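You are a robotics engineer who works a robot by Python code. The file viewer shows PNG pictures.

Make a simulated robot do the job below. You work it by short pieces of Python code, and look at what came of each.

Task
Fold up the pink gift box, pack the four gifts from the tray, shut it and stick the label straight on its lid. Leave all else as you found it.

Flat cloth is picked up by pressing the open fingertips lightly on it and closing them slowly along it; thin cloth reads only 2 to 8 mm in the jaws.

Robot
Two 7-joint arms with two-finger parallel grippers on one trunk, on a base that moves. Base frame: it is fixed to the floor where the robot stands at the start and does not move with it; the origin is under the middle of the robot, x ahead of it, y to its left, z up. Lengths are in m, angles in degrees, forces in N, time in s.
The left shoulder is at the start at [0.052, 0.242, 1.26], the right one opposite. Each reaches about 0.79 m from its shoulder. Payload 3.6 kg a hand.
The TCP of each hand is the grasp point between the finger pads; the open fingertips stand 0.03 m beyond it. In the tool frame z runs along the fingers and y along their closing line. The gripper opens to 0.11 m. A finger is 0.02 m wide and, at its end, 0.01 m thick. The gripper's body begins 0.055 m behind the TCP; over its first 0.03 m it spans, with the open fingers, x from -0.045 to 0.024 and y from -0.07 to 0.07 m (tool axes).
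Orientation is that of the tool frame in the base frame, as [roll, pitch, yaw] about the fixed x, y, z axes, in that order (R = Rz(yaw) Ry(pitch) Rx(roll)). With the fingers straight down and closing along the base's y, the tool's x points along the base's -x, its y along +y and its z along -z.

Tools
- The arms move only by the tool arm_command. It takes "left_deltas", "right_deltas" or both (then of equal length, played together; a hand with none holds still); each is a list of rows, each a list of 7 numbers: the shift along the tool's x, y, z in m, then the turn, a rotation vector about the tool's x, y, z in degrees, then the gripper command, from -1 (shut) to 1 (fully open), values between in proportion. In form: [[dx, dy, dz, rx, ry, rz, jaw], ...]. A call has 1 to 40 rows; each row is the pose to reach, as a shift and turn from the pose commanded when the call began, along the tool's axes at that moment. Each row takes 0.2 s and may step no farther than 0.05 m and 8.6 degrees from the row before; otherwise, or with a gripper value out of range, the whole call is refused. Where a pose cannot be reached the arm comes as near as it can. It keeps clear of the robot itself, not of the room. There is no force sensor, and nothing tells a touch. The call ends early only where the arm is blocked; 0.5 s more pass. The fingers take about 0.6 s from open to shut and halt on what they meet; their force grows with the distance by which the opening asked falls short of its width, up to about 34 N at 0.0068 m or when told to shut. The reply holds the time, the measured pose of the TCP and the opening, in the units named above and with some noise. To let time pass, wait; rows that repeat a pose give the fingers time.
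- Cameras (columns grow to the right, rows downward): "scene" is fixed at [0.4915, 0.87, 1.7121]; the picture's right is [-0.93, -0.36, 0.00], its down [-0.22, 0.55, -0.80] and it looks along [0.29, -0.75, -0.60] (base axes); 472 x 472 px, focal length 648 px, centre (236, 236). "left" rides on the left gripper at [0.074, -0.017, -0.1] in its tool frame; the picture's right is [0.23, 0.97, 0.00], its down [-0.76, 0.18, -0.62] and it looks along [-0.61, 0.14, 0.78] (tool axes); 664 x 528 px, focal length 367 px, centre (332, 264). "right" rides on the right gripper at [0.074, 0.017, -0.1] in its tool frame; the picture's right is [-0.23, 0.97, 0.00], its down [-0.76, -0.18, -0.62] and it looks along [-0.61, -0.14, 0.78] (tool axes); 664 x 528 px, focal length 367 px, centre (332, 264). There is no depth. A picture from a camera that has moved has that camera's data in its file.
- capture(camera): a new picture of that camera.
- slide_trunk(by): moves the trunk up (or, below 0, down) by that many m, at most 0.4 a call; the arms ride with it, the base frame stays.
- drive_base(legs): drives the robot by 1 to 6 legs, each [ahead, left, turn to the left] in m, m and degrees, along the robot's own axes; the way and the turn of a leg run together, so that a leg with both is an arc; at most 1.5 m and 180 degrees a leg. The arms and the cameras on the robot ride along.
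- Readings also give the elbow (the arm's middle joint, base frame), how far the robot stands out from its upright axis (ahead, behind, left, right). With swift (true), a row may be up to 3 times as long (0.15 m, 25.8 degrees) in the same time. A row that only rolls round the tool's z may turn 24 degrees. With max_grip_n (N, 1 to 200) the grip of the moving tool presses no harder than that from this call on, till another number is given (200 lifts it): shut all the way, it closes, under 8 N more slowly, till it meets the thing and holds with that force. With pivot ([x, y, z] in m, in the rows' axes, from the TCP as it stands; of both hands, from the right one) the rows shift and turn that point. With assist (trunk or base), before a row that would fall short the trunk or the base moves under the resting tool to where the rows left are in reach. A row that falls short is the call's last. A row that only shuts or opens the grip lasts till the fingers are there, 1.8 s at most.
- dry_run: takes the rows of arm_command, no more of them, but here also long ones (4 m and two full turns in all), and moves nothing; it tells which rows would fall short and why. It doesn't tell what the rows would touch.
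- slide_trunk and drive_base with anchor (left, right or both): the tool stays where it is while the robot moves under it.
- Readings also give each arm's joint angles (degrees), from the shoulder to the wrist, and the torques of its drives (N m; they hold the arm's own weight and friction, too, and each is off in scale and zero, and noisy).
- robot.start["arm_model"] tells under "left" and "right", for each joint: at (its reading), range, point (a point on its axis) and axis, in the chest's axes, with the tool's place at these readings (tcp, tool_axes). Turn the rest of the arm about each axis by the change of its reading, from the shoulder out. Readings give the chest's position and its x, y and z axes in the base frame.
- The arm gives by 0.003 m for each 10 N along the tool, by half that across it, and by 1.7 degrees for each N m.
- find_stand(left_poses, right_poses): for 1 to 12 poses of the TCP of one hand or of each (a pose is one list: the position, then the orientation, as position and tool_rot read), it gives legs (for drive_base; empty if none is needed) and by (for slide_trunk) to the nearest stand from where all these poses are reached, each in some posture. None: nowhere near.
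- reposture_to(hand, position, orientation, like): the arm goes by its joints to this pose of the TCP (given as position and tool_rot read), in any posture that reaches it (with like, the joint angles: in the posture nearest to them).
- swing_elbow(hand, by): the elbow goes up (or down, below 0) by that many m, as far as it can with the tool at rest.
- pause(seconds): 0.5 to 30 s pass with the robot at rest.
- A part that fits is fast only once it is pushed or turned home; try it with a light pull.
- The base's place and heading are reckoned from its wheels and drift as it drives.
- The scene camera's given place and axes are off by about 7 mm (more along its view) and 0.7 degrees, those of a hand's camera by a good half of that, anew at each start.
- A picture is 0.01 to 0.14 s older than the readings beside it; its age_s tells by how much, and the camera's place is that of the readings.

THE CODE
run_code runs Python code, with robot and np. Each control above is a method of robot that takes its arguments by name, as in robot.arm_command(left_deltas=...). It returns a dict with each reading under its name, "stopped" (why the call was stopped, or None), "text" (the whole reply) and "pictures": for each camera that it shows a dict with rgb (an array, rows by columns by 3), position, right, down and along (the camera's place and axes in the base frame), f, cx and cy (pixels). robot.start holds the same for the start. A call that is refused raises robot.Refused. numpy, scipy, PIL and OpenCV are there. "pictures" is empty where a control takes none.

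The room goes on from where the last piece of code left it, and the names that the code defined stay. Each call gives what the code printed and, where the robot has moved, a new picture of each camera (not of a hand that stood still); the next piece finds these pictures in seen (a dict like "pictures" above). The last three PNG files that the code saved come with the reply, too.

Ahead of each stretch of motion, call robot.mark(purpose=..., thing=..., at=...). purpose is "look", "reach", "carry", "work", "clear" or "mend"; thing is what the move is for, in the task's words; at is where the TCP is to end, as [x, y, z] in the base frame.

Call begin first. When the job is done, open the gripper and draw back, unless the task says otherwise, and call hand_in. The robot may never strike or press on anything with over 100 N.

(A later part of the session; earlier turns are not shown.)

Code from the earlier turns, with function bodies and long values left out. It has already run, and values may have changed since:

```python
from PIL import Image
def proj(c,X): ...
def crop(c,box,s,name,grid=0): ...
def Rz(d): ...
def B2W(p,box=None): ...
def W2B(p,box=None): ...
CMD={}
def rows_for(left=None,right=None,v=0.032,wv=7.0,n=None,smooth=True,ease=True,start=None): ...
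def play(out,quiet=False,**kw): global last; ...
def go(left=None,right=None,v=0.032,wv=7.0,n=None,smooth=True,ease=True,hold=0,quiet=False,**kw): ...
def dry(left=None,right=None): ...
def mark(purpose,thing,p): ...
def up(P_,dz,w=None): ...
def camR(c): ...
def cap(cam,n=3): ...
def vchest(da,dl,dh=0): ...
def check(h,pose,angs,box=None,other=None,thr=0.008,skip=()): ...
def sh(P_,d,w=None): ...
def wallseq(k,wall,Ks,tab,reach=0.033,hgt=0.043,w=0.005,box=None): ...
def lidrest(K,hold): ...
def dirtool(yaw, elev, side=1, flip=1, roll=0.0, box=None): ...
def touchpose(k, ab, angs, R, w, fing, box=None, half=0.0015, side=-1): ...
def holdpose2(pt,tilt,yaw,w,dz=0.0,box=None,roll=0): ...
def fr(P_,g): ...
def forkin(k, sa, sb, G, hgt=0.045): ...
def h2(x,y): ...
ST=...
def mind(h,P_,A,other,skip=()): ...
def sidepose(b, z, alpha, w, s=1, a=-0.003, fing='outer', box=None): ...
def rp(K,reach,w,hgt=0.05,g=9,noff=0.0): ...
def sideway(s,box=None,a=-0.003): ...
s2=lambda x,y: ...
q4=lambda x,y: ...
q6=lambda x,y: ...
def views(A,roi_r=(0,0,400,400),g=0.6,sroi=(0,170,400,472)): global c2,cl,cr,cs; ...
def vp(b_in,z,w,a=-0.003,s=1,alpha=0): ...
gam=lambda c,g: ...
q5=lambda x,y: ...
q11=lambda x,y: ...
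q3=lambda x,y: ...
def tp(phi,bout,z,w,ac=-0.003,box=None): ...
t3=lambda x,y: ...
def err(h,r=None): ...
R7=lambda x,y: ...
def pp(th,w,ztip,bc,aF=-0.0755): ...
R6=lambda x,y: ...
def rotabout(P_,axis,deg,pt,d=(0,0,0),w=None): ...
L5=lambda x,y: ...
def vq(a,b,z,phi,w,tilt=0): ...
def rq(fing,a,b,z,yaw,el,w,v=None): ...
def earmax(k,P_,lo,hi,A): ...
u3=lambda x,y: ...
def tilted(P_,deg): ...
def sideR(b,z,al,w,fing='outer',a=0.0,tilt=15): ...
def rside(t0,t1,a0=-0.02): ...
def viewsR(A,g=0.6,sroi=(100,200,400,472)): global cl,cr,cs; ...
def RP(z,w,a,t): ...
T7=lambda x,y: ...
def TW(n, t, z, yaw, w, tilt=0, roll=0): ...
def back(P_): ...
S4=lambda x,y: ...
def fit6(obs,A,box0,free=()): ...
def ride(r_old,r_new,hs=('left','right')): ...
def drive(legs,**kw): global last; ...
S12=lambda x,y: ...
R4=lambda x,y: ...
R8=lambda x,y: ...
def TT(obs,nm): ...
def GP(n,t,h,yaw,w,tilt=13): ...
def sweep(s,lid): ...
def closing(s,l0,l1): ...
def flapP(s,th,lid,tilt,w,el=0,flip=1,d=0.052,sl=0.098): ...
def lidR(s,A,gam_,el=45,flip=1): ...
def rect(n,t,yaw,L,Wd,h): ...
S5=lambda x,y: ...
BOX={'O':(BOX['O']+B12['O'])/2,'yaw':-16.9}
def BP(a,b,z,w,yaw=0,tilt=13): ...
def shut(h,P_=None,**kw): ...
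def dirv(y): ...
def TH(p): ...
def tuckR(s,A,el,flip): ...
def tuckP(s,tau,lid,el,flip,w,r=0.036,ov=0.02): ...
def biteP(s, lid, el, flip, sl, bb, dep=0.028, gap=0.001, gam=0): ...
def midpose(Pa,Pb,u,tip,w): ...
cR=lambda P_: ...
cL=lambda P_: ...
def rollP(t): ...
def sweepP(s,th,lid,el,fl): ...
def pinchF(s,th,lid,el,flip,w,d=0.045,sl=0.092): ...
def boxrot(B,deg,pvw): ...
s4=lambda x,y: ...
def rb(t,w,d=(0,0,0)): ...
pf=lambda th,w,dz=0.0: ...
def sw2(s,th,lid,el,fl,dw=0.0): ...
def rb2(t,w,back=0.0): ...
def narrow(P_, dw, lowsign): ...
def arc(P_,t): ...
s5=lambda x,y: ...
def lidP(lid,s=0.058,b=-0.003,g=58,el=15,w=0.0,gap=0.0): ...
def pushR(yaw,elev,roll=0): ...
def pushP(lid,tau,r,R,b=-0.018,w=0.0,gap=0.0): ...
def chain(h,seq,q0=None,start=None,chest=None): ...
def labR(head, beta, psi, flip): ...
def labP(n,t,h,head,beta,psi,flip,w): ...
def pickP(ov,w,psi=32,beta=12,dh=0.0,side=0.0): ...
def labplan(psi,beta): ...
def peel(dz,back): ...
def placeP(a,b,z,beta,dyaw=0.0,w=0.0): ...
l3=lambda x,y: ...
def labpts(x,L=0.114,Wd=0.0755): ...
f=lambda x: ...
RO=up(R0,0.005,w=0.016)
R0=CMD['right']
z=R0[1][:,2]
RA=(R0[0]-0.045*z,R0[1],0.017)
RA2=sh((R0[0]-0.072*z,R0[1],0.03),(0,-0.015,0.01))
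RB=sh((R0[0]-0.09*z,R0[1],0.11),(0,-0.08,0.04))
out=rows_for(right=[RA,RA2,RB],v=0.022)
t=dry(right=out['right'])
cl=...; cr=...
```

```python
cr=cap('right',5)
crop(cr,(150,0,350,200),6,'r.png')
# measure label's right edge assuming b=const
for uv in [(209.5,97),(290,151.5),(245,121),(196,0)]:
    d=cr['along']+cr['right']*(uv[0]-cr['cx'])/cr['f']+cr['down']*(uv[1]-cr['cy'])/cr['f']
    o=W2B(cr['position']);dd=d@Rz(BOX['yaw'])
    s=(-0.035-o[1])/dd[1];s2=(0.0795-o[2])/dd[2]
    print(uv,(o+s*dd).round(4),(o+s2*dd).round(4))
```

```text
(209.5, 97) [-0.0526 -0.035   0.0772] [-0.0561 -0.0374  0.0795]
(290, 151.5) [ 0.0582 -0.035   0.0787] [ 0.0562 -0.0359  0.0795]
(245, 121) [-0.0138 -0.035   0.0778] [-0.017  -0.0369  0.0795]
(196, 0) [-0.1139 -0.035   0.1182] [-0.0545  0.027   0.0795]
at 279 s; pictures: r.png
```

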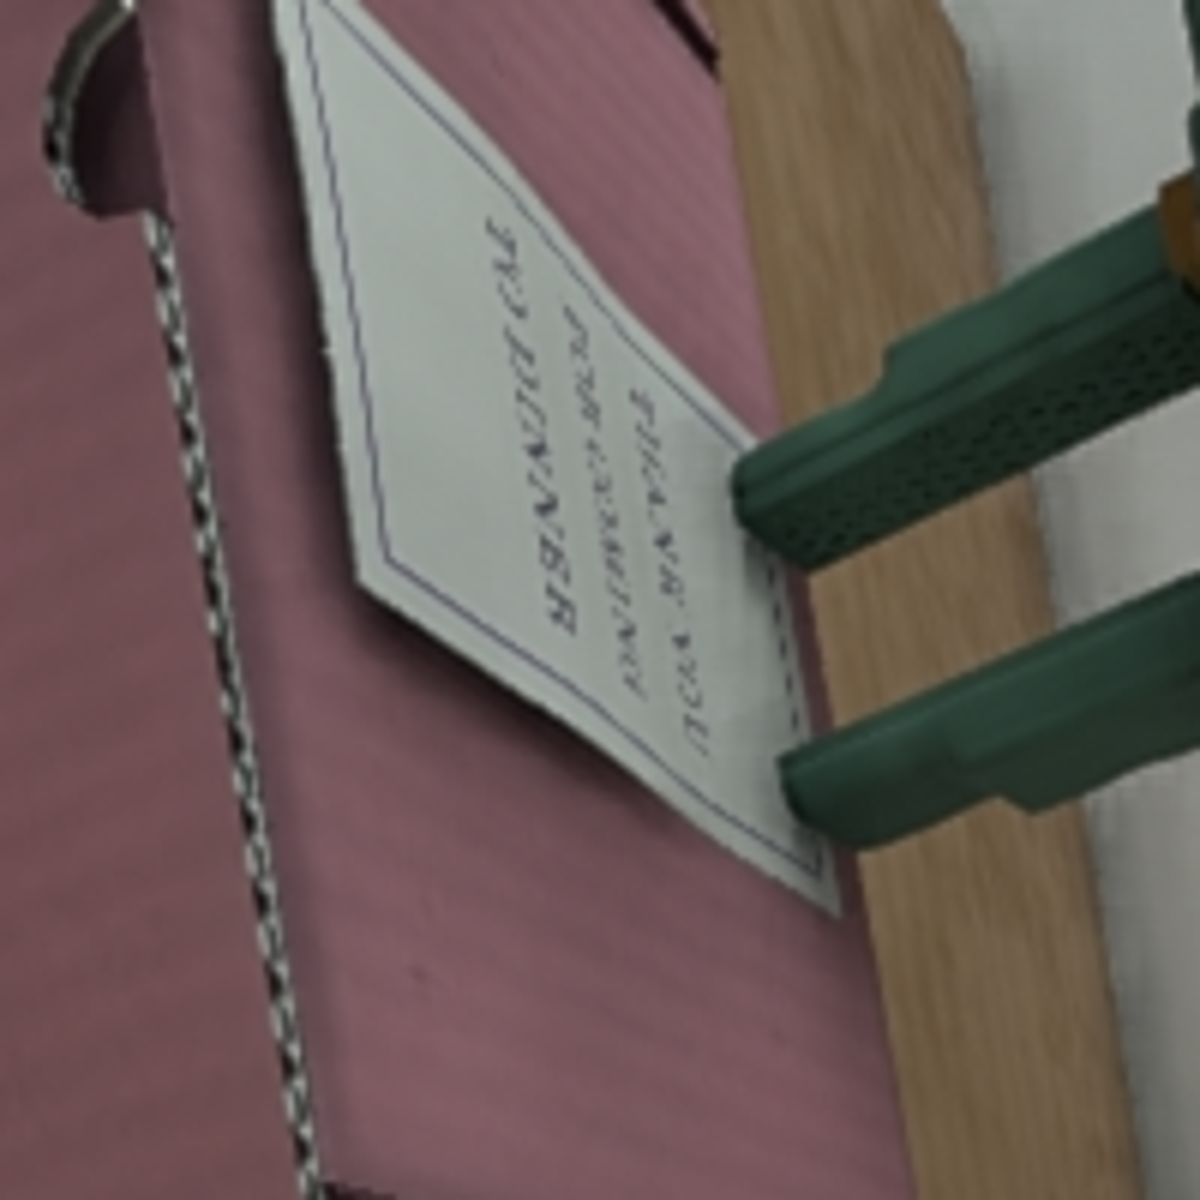

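```python
zl=lambda a: 0.0790-(0.072-a)*0.0175
for tl in (0,2,4):
    P=[cL(BP(a,0.003,zl(a)+0.008,0.038,tilt=tl)) for a in (0.045,0.03,0.0,-0.03,-0.048)]
    print(tl);dry(left=P)
    print(check('left',P[-1],ST,other=CMD['right'],thr=0.0))
print(robot.start['arm_model']['left'].keys() if isinstance(robot.start['arm_model']['left'],dict) else '')
print([j['range'] for j in robot.start['arm_model']['left']['joints']] if 'joints' in robot.start['arm_model']['left'] else robot.start['arm_model']['left'])
```

```text
0
every row is in reach

2
every row is in reach

4
every row is in reach

dict_keys(['at', 'range', 'point', 'axis', 'slides', 'tcp', 'tool_axes'])
{'at': [75.22, 38.32, -73.06, 98.64, 115.47, -118.81, 97.47], 'range': [[-66.0, 170.0], [-23.0, 147.0], [-147.0, 147.0], [2.0, 144.0], [-164.0, 164.0], [-164.0, 164.0], [-172.0, 172.0]], 'point': [[0.0193, 0.1737, 0.0002], [0.0193, 0.2417, 0.0002], [0.0904, 0.2997, -0.0185], [0.2749, 0.4132, -0.0583], [0.3482, 0.3509, -0.0488], [0.4513, 0.1873, -0.0176], [0.4562, 0.1873, -0.0724]], 'axis': [[0.0, -1.0, 0.0], [0.2546, 0.0, 0.967], [-0.7587, -0.62, 0.1998], [-0.0689, -0.2286, -0.9711], [-0.5264, 0.8352, -0.1593], [-0.9001, 0.1118, 0.4211], [-0.0898, 0.0003, 0.996]], 'slides': [False, False, False, False, False, False, False], 'tcp': [0.4683, 0.1873, -0.2068], 'tool_axes': [[-0.996, -0.001, -0.0897], [-0.001, 1.0, -0.0004], [0.0898, -0.0003, -0.996]]}
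at 279 s; pictures: scene
```

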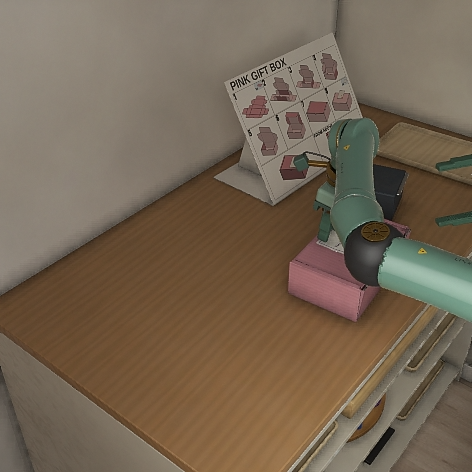

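```python
TL=1.0
def dab(a0,a1,w0,w1,tl0=TL,depth=0.0032,lift=0.007):
    # rows: off the label, over, down, dwell
    return [cL(BP(a0,0.003,zl(a0)+lift*0.7,w0,tilt=tl0)),
            cL(BP(a1+0.15*(a0-a1),0.003,zl(a1)+lift,w1,tilt=TL)),
            cL(BP(a1,0.003,zl(a1)+0.001,w1,tilt=TL)),
            cL(BP(a1,0.003,zl(a1)-depth,w1,tilt=TL))]
rows=dab(0.0525,0.031,0.034,0.038,tl0=7)
rows[0]=cL(BP(0.0525,0.003,0.0845,0.034,tilt=7))
mark('work','label',rows[-1][0])
r=play({'left':rows})
print(err('left'))
cl=cap('left');cr=cap('right',4)
Image.fromarray(cl['rgb']).resize((1328,1056),Image.BICUBIC).save('l.png')
crop(cr,(150,0,350,200),6,'r.png')
```

```text
t 280.2 rows 4
left box [0.032  0.0046 0.1096] err(box) [4.9 0.2 5.5] rot 0.6 w 0.0378 q [94.3, 5.6, -79.8, 64.0, 119.0, -117.2, -79.3] tq [14.84, -0.23, 3.81, 1.24, 0.53, 0.37, -0.1]
right box [-0.1261 -0.1536  0.16  ] err(box) [ 5.  -0.2  3.7] rot 0.3 w 0.1100 q [5.3, 39.4, -6.3, 142.3, -136.0, 45.8, -102.8] tq [5.34, 3.88, 3.27, 4.04, 0.19, -0.82, 0.08]
[4.905  0.279  5.5452]
at 280 s; pictures: scene, left, l.png, r.png
```

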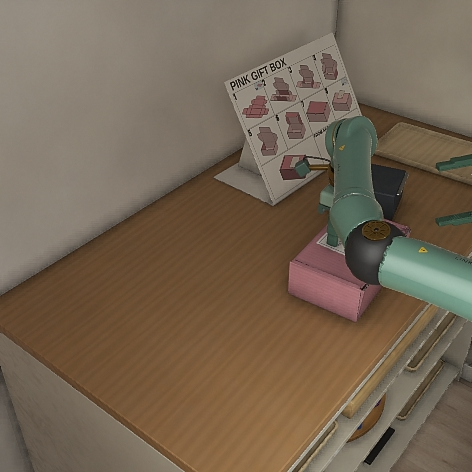

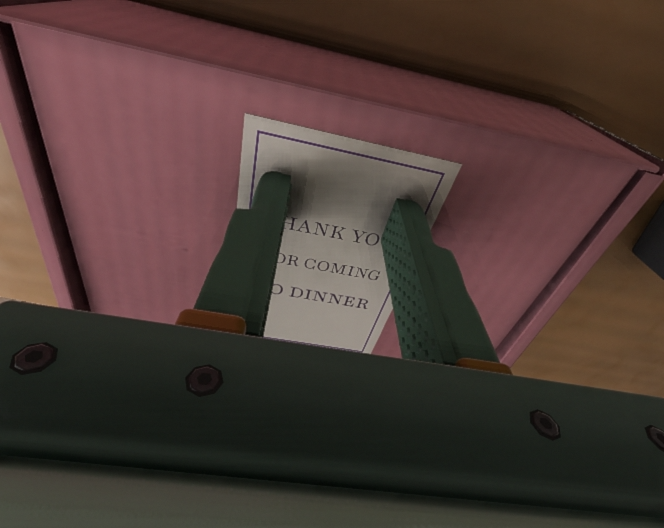

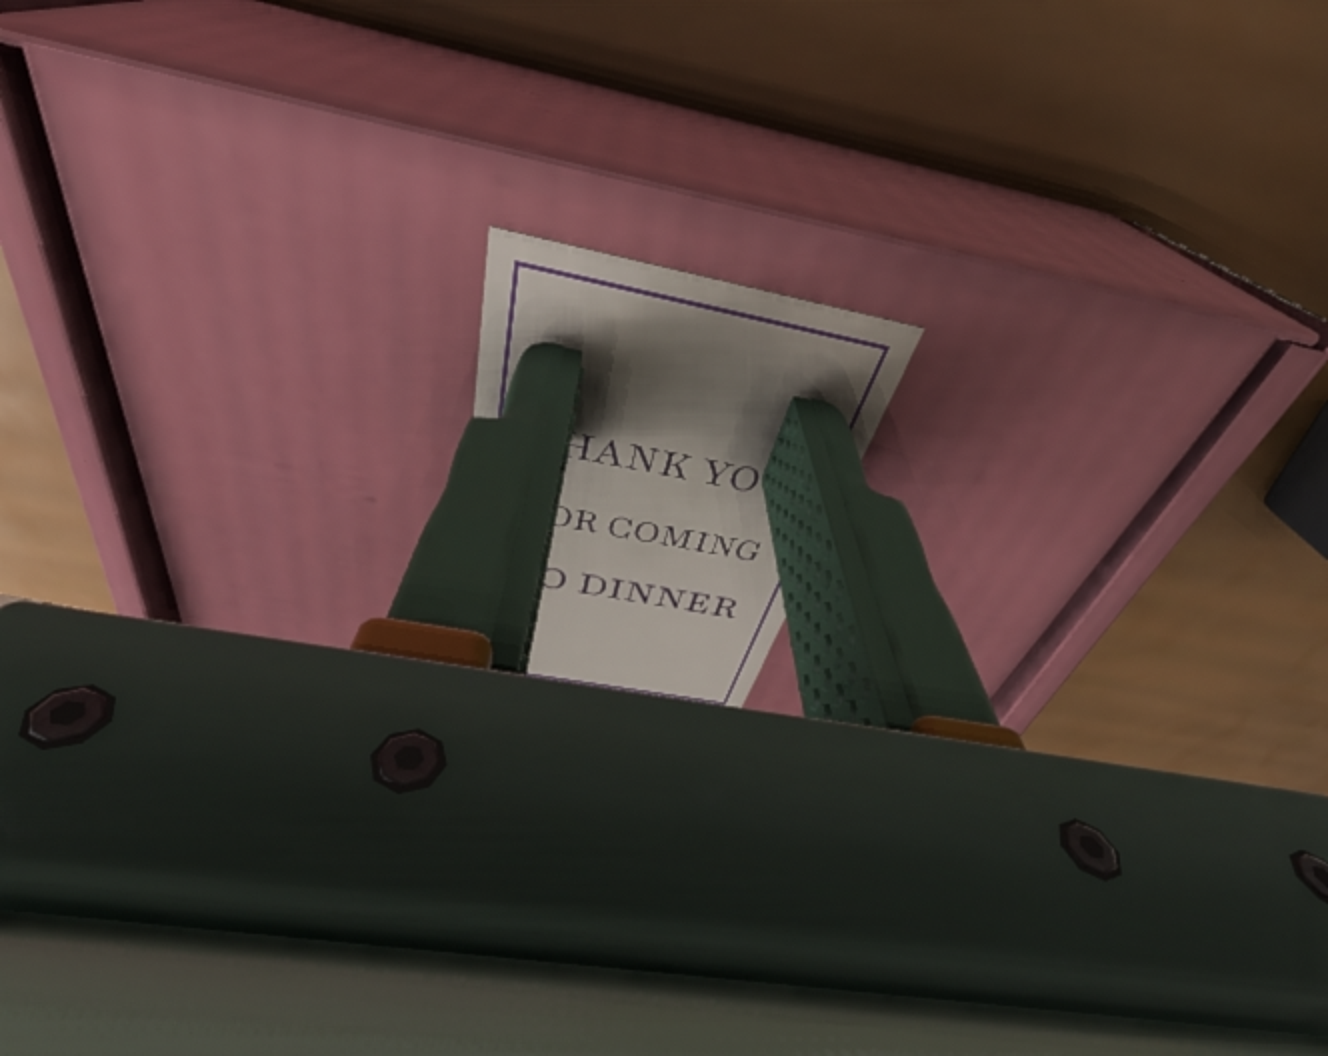

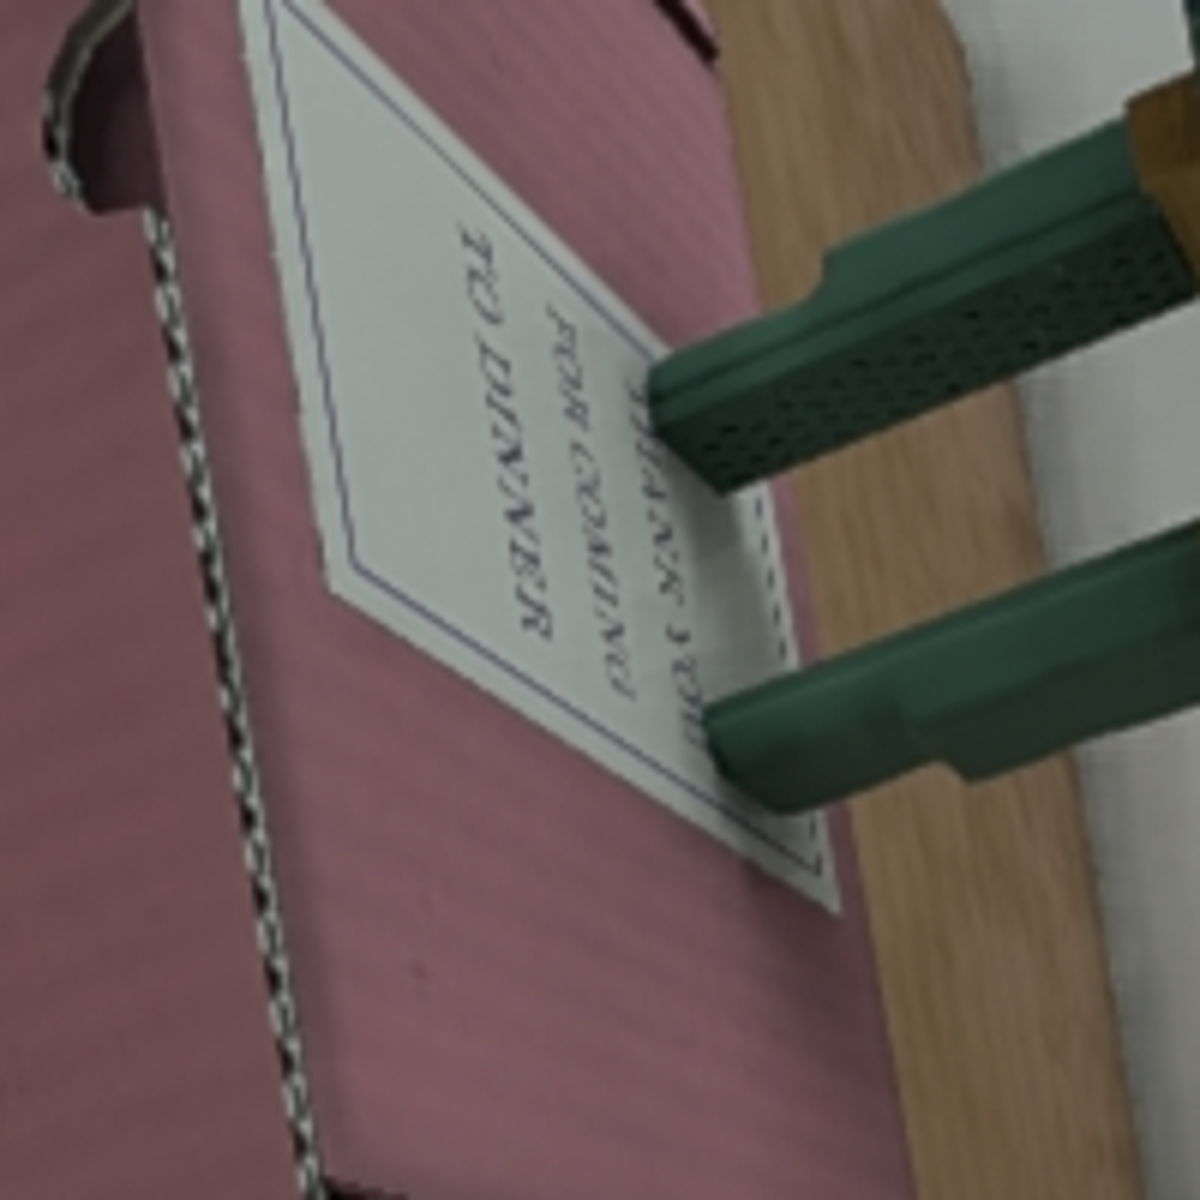

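```python
zl=lambda a: 0.0800-(0.072-a)*0.0150
rows=dab(0.031,0.011,0.038,0.038,depth=0.003);rows.append(rows[-1])
rows+=dab(0.011,-0.008,0.038,0.038,depth=0.003)
mark('work','label',rows[-1][0])
r=play({'left':rows})
print(err('left'))
cl=cap('left');cr=cap('right',4)
Image.fromarray(cl['rgb']).resize((1328,1056),Image.BICUBIC).save('l.png')
crop(cr,(130,0,370,260),4,'r.png')
```

```text
t 282.4 rows 9
left box [-0.0075  0.0036  0.1076] err(box) [ 4.4 -0.8  2.8] rot 0.3 w 0.0378 q [94.4, 9.4, -81.9, 76.2, 121.4, -117.3, -70.5] tq [17.58, -0.94, 5.63, -0.02, 0.0, 0.17, -0.13]
right box [-0.1264 -0.1535  0.16  ] err(box) [4.7 0.  3.7] rot 0.3 w 0.1100 q [5.3, 39.4, -6.3, 142.3, -136.0, 45.7, -102.8] tq [5.4, 3.98, 3.31, 4.23, 0.12, -0.77, 0.11]
[ 4.4202 -0.7428  2.8277]
at 282 s; pictures: scene, left, l.png, r.png
```

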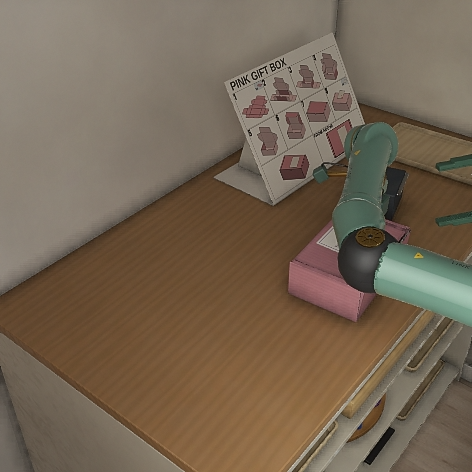

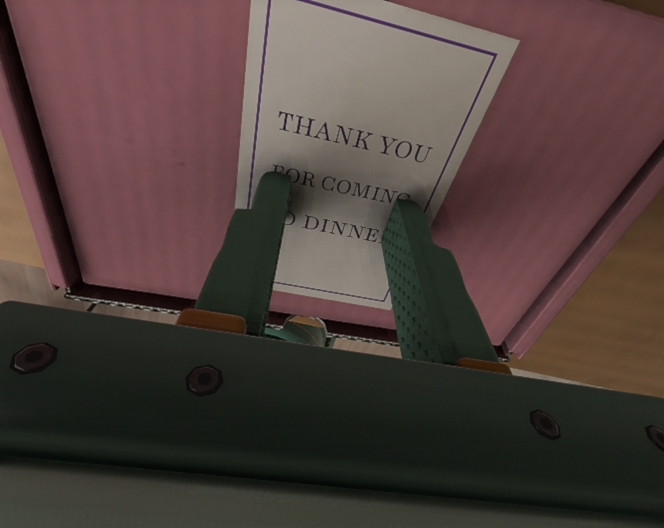

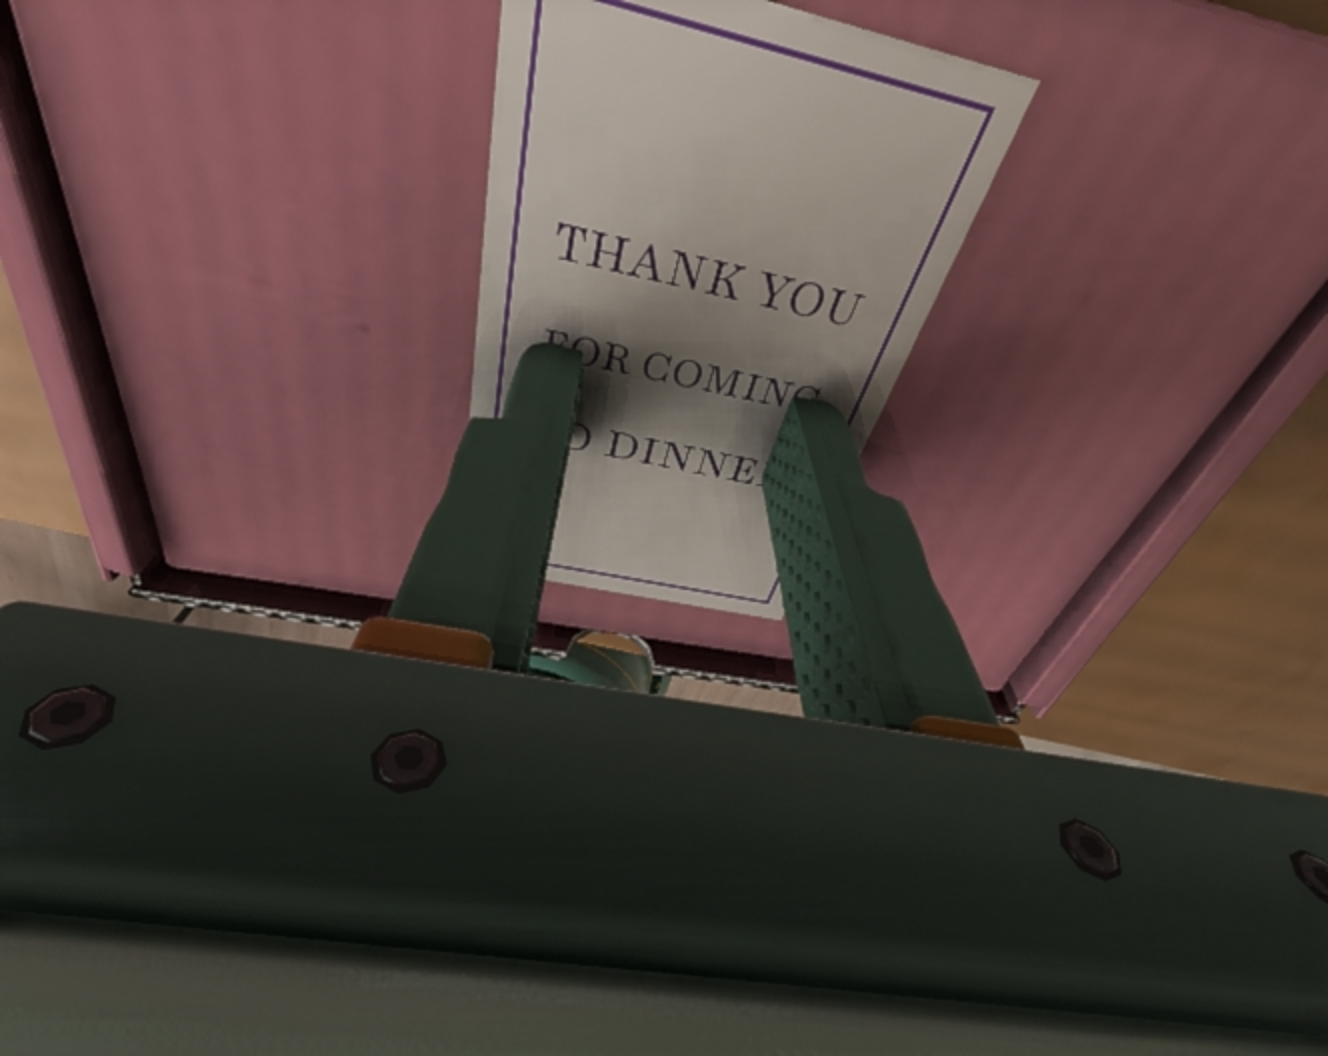

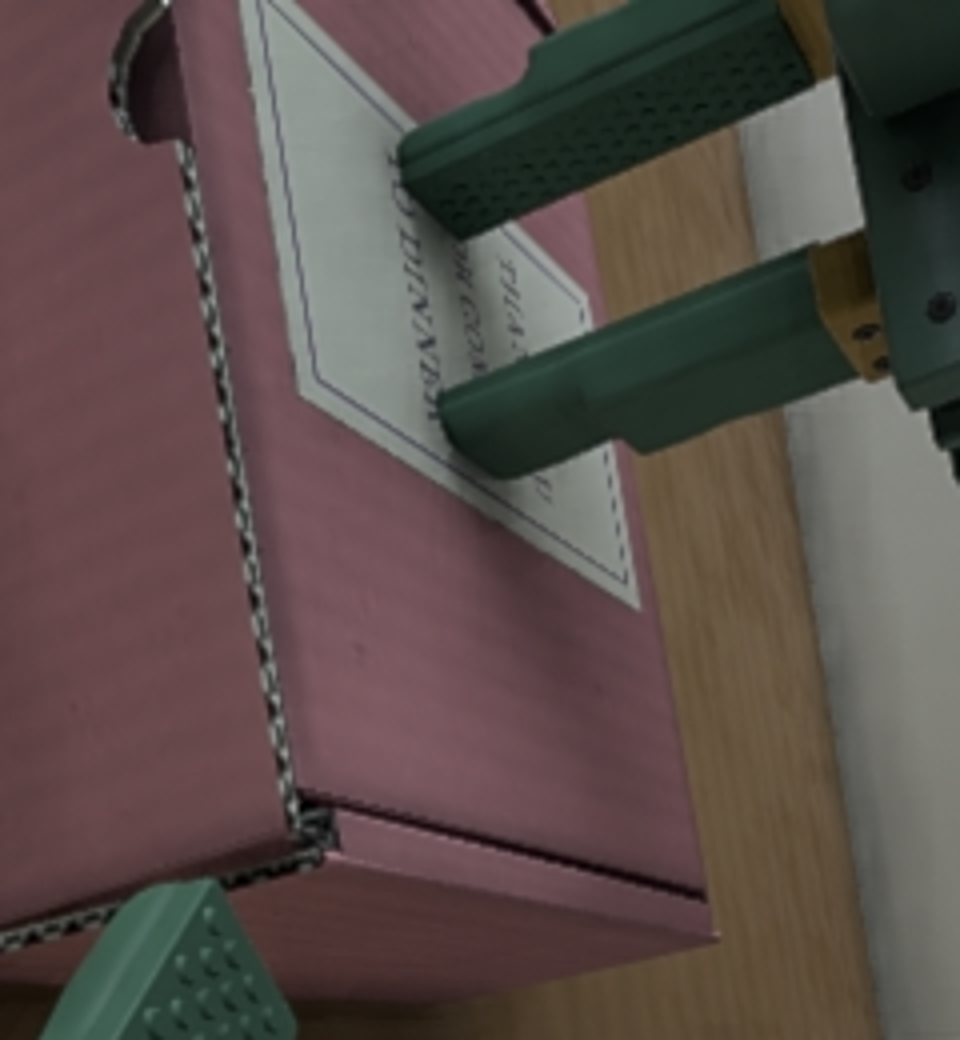

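```python
zl=lambda a: 0.0776+(a+0.008)*0.02
rows=[cL(BP(-0.008,0.003,zl(-0.008)-0.004,0.038,tilt=TL))]*2
rows+=dab(-0.008,-0.028,0.038,0.038,depth=0.004,lift=0.008)
mark('work','label',rows[-1][0])
r=play({'left':rows})
print(err('left'))
cl=cap('left');cr=cap('right',4)
crop(cr,(130,0,370,260),4,'r.png')
```

```text
t 284.1 rows 6
left box [-0.0276  0.0037  0.1052] err(box) [ 4.3 -0.6  3. ] rot 0.6 w 0.0381 q [94.6, 11.3, -82.9, 82.7, 121.9, -116.7, -66.2] tq [13.28, -0.41, 3.73, 0.78, 0.42, 0.32, -0.15]
right box [-0.1261 -0.1534  0.1596] err(box) [5.  0.1 3.3] rot 0.3 w 0.1100 q [5.3, 39.4, -6.4, 142.3, -136.0, 45.7, -102.9] tq [5.23, 4.03, 3.53, 4.39, 0.23, -0.83, 0.08]
[ 4.3626 -0.5568  3.0277]
at 284 s; pictures: scene, left, r.png
```

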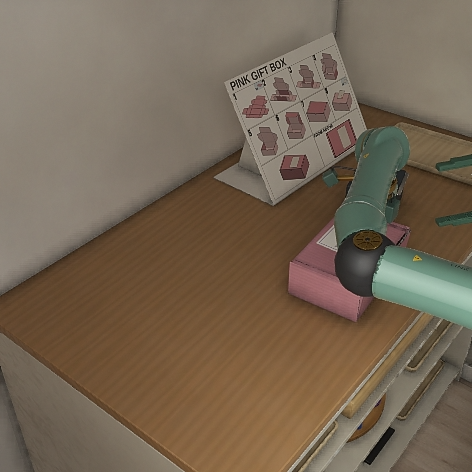

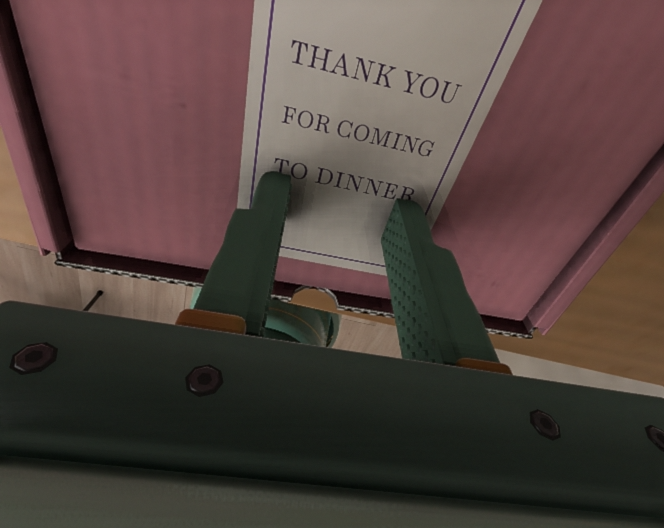

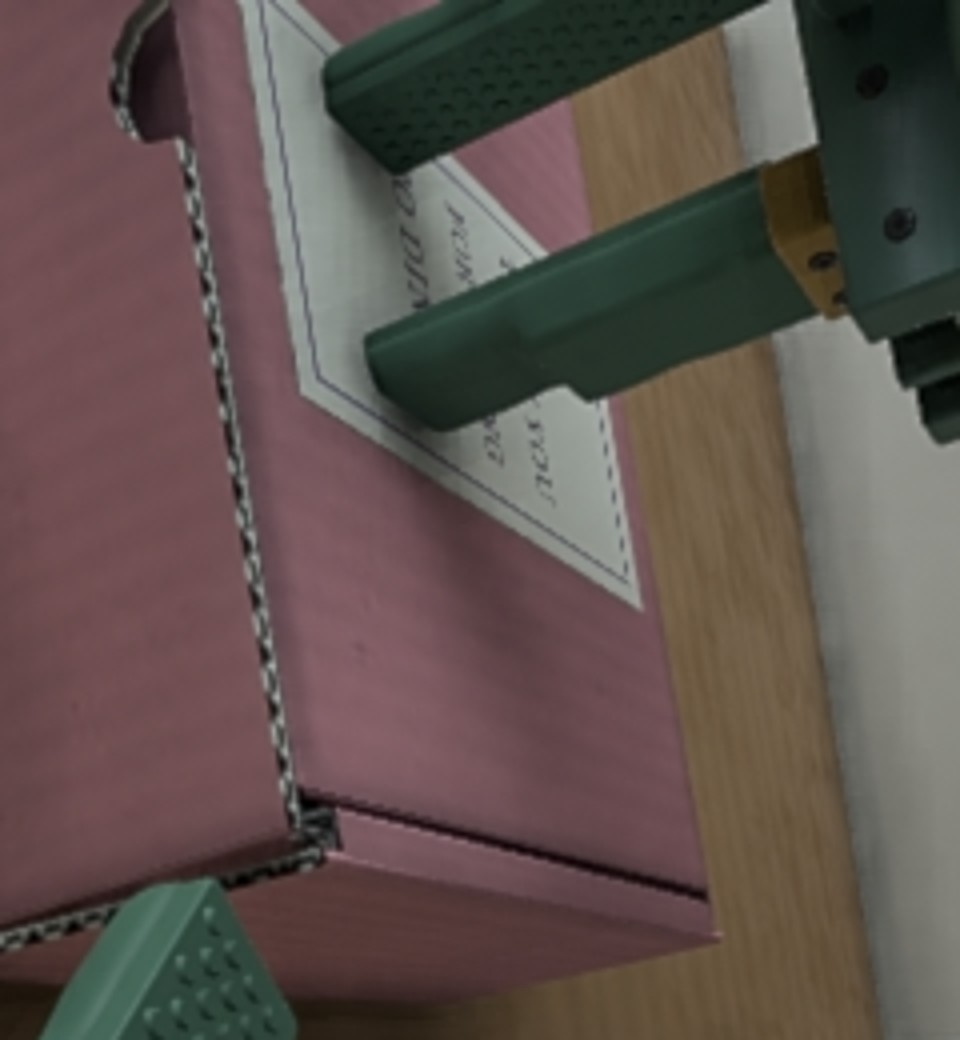

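```python
zl=lambda a: float(np.interp(a,[-0.05,-0.028,-0.008,0.032,0.05],[0.0742,0.0752,0.0769,0.0796,0.0798]))
rows=dab(-0.028,-0.047,0.038,0.038,depth=0.004,lift=0.008)
mark('work','label',rows[-1][0])
r=play({'left':rows})
print(err('left'))
cl=cap('left');cr=cap('right',4)
crop(cr,(130,0,370,260),4,'r.png')
```

```text
t 285.2 rows 4
left box [-0.0467  0.004   0.105 ] err(box) [ 4.2 -0.3  5.6] rot 0.7 w 0.0381 q [94.9, 12.7, -83.9, 87.9, 122.3, -116.0, -62.5] tq [9.26, -1.02, 1.73, 0.03, 0.04, 0.49, -0.11]
right box [-0.127  -0.1527  0.1591] err(box) [4.2 0.8 2.8] rot 0.4 w 0.1100 q [5.2, 39.4, -6.3, 142.3, -135.9, 45.6, -102.9] tq [5.36, 3.71, 3.29, 4.03, 0.14, -0.79, 0.09]
[ 4.2045 -0.2655  5.6913]
at 285 s; pictures: scene, left, r.png
```

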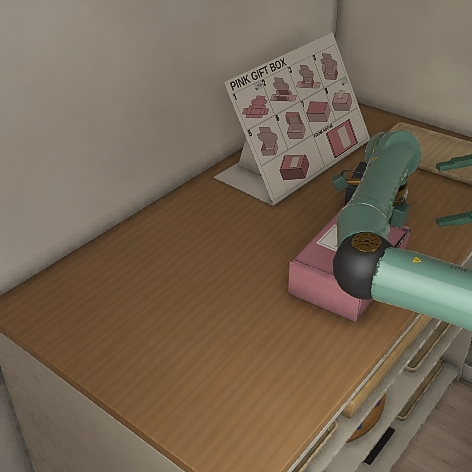

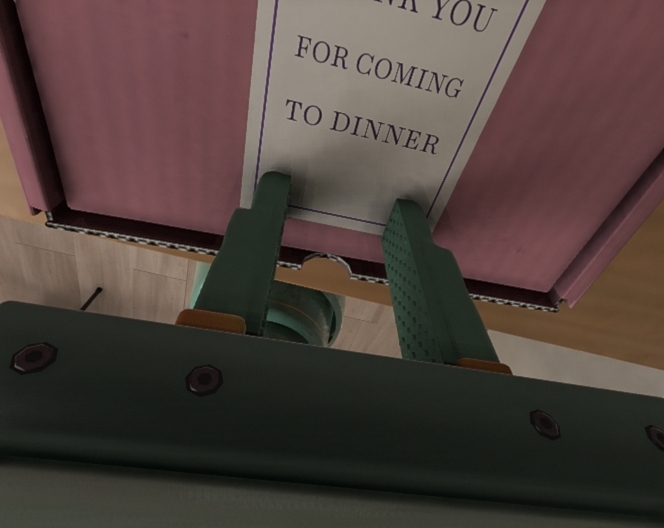

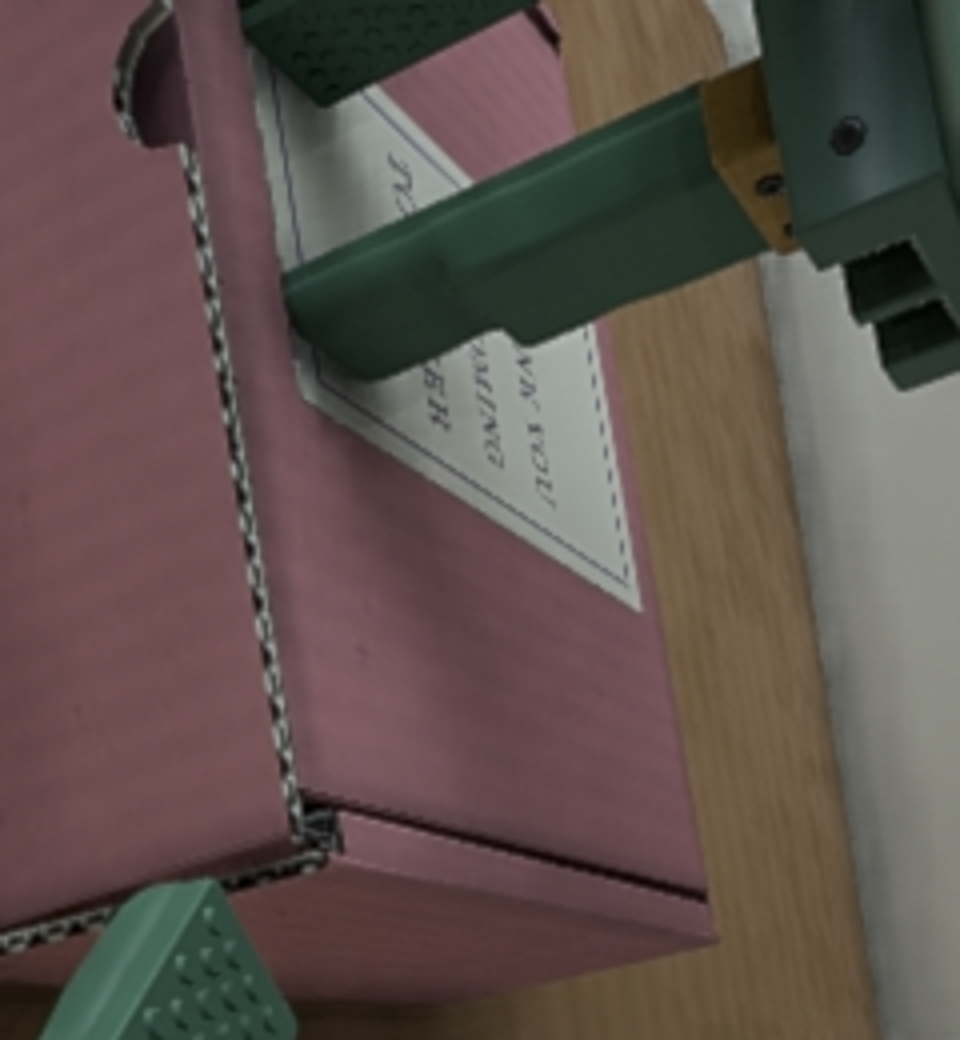

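```python
zl=lambda a: 0.0770+0.047*a
rows=dab(-0.047,-0.030,0.038,0.006,depth=0.004,lift=0.009)
rows.insert(1,cL(BP(-0.041,0.003,zl(-0.04)+0.010,0.018,tilt=TL)))
rows.append(rows[-1])
rows+=dab(-0.030,-0.005,0.006,0.006,depth=0.004,lift=0.008);rows.append(rows[-1])
rows+=dab(-0.005,0.015,0.006,0.006,depth=0.004,lift=0.008)
mark('work','label',rows[-1][0])
r=play({'left':rows})
print(err('left'))
cr=cap('right',4)
crop(cr,(130,0,370,260),4,'r.png')
```

```text
t 288.5 rows 15
left box [0.0149 0.0027 0.1082] err(box) [ 3.7 -1.7  5.5] rot 0.5 w 0.0064 q [94.3, 7.2, -80.8, 69.5, 120.1, -117.3, -75.2] tq [14.74, -0.65, 3.85, 0.75, 0.29, 0.4, -0.14]
right box [-0.1265 -0.1528  0.159 ] err(box) [4.6 0.7 2.7] rot 0.3 w 0.1100 q [5.2, 39.4, -6.3, 142.3, -136.0, 45.7, -102.9] tq [5.37, 4.14, 3.2, 4.1, 0.16, -0.81, 0.07]
[ 3.7941 -1.6248  5.5227]
at 289 s; pictures: scene, left, r.png
```

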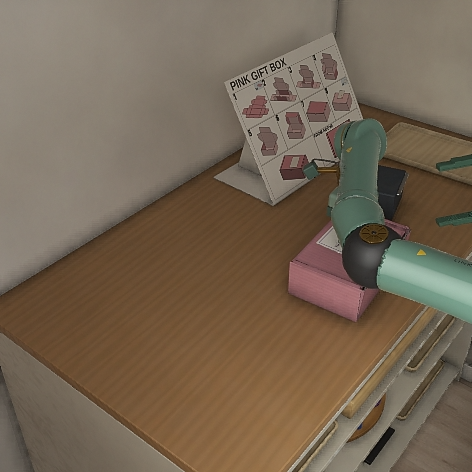

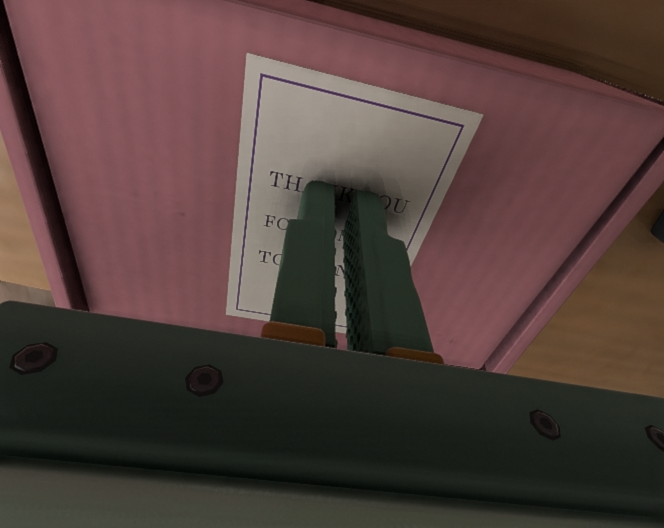

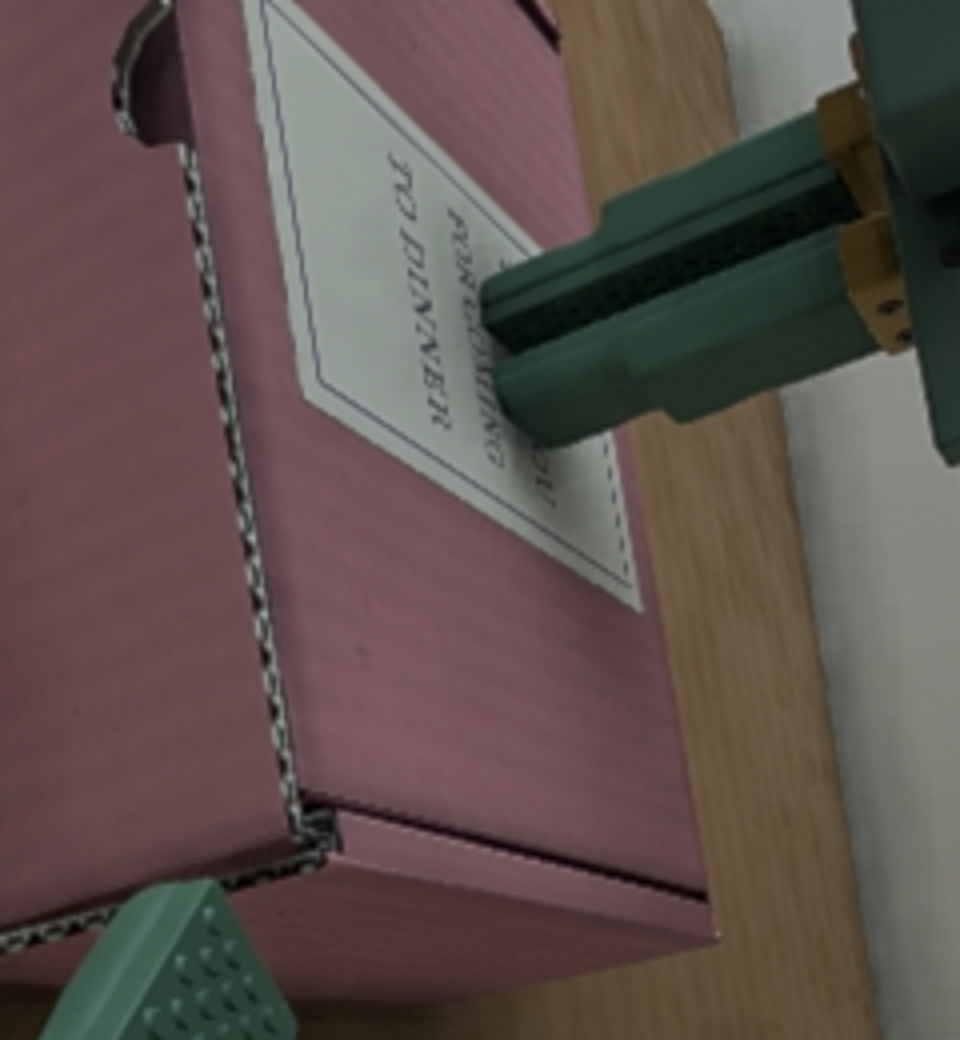

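```python
LF=cL(BP(0.04,0.02,0.20,0.11,tilt=10))
dry(left=[cL(BP(0.046,0.003,0.09,0.006,tilt=TL)),LF])
R1=CMD['right']
def campose(P_,cam):
    off=np.array([0.074,-0.017 if cam=='left' else 0.017,-0.1]);s=1 if cam=='left' else -1
    return dict(position=P_[0]+P_[1]@off,right=P_[1]@np.array([0.23*s,0.97,0]),down=P_[1]@np.array([-0.76,0.18*s,-0.62]),along=P_[1]@np.array([-0.61,0.14*s,0.78]),f=367,cx=332,cy=264)
cor=B2W(np.array([[-0.07,0.11,0.08],[0.07,0.11,0.08],[0.07,-0.11,0.08],[-0.07,-0.11,0.08]]))
print(proj(campose(LF,'left'),cor).round())
for d,yw in [((0,-0.06,0.05),15),((0.0,-0.07,0.06),25),((0.01,-0.08,0.07),25),((0.0,-0.05,0.07),20)]:
    RF=sh((R1[0],Rz(yw)@R1[1],0.11),d)
    print(d,yw,TH(RF[0]),proj(campose(RF,'right'),cor).round().tolist());dry(right=[RF])
    print('  ',check('right',RF,ST,thr=0.09,other=LF))
```

```text
every row is in reach
[[186. 260.]
 [195.  64.]
 [518. 145.]
 [444. 306.]]
(0, -0.06, 0.05) 15 [ 0.54   -0.1771  0.2073] [[195.0, -42.0], [275.0, 75.0], [282.0, 242.0], [183.0, 176.0]]
every row is in reach
   
(0.0, -0.07, 0.06) 25 [ 0.5407 -0.1871  0.2173] [[225.0, 23.0], [290.0, 125.0], [282.0, 272.0], [191.0, 195.0]]
every row is in reach
   
(0.01, -0.08, 0.07) 25 [ 0.5513 -0.1963  0.2273] [[212.0, 12.0], [280.0, 116.0], [269.0, 261.0], [173.0, 179.0]]
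every row is in reach
   
(0.0, -0.05, 0.07) 20 [ 0.5393 -0.1671  0.2273] [[197.0, 8.0], [272.0, 113.0], [269.0, 273.0], [168.0, 208.0]]
every row is in reach
at 289 s; pictures: scene
```

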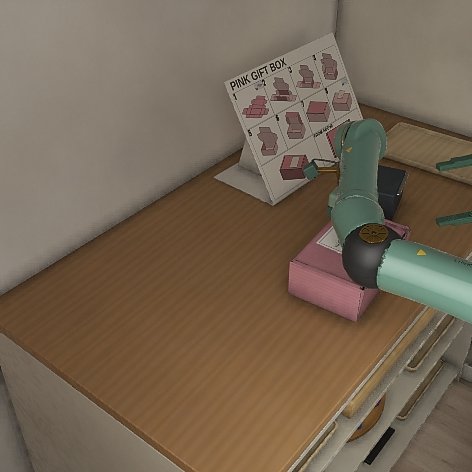

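```python
rows=dab(0.015,0.045,0.006,0.006,depth=0.004,lift=0.008);rows.append(rows[-1])
mark('work','label',rows[-1][0])
r=play({'left':rows});print(err('left'))
RF=sh((R1[0],Rz(25)@R1[1],0.11),(0.0,-0.07,0.06))
L1=cL(BP(0.045,0.003,0.095,0.006,tilt=TL))
mark('clear','pink gift box',LF[0])
r=go(left=[L1,LF],right=[RF],v=0.025)
cl=cap('left',5);cr=cap('right',5);cs=cap('scene',5)
Image.fromarray(cl['rgb']).resize((1328,1056),Image.BICUBIC).save('l.png')
Image.fromarray(cr['rgb']).resize((1328,1056),Image.BICUBIC).save('r.png')
Image.fromarray(cs['rgb']).resize((1180,1180),Image.BICUBIC).save('s.png')
```

```text
t 289.6 rows 5
left box [0.044  0.0014 0.1092] err(box) [ 2.9 -2.9  5.1] rot 0.5 w 0.0065 q [94.4, 3.4, -79.0, 58.5, 118.2, -117.5, -82.5] tq [15.38, 0.56, 4.25, 0.63, -0.09, 0.02, -0.2]
right box [-0.1262 -0.1543  0.1606] err(box) [ 5.  -0.9  4.3] rot 0.3 w 0.1100 q [5.3, 39.4, -6.3, 142.3, -136.0, 45.7, -102.9] tq [5.31, 4.55, 3.21, 4.09, 0.2, -0.8, 0.08]
[ 2.9289 -2.8937  5.1127]
t 291.6 rows 7
left box [0.0345 0.0207 0.2305] err(box) [ 3.1 -0.7  1.9] rot 0.5 w 0.1096 q [107.2, 9.3, -78.2, 70.3, 127.8, -125.4, -71.8] tq [18.91, -0.08, 6.21, -0.3, -0.17, 0.05, -0.14]
right box [-0.1261 -0.2253  0.2181] err(box) [ 5.1 -1.9  1.8] rot 0.5 w 0.1100 q [16.0, 55.5, 4.1, 123.3, -75.2, 63.6, -149.8] tq [7.46, 7.43, 5.17, 2.56, 0.52, -0.39, 0.16]
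at 292 s; pictures: scene, right, left, l.png, r.png, s.png
```

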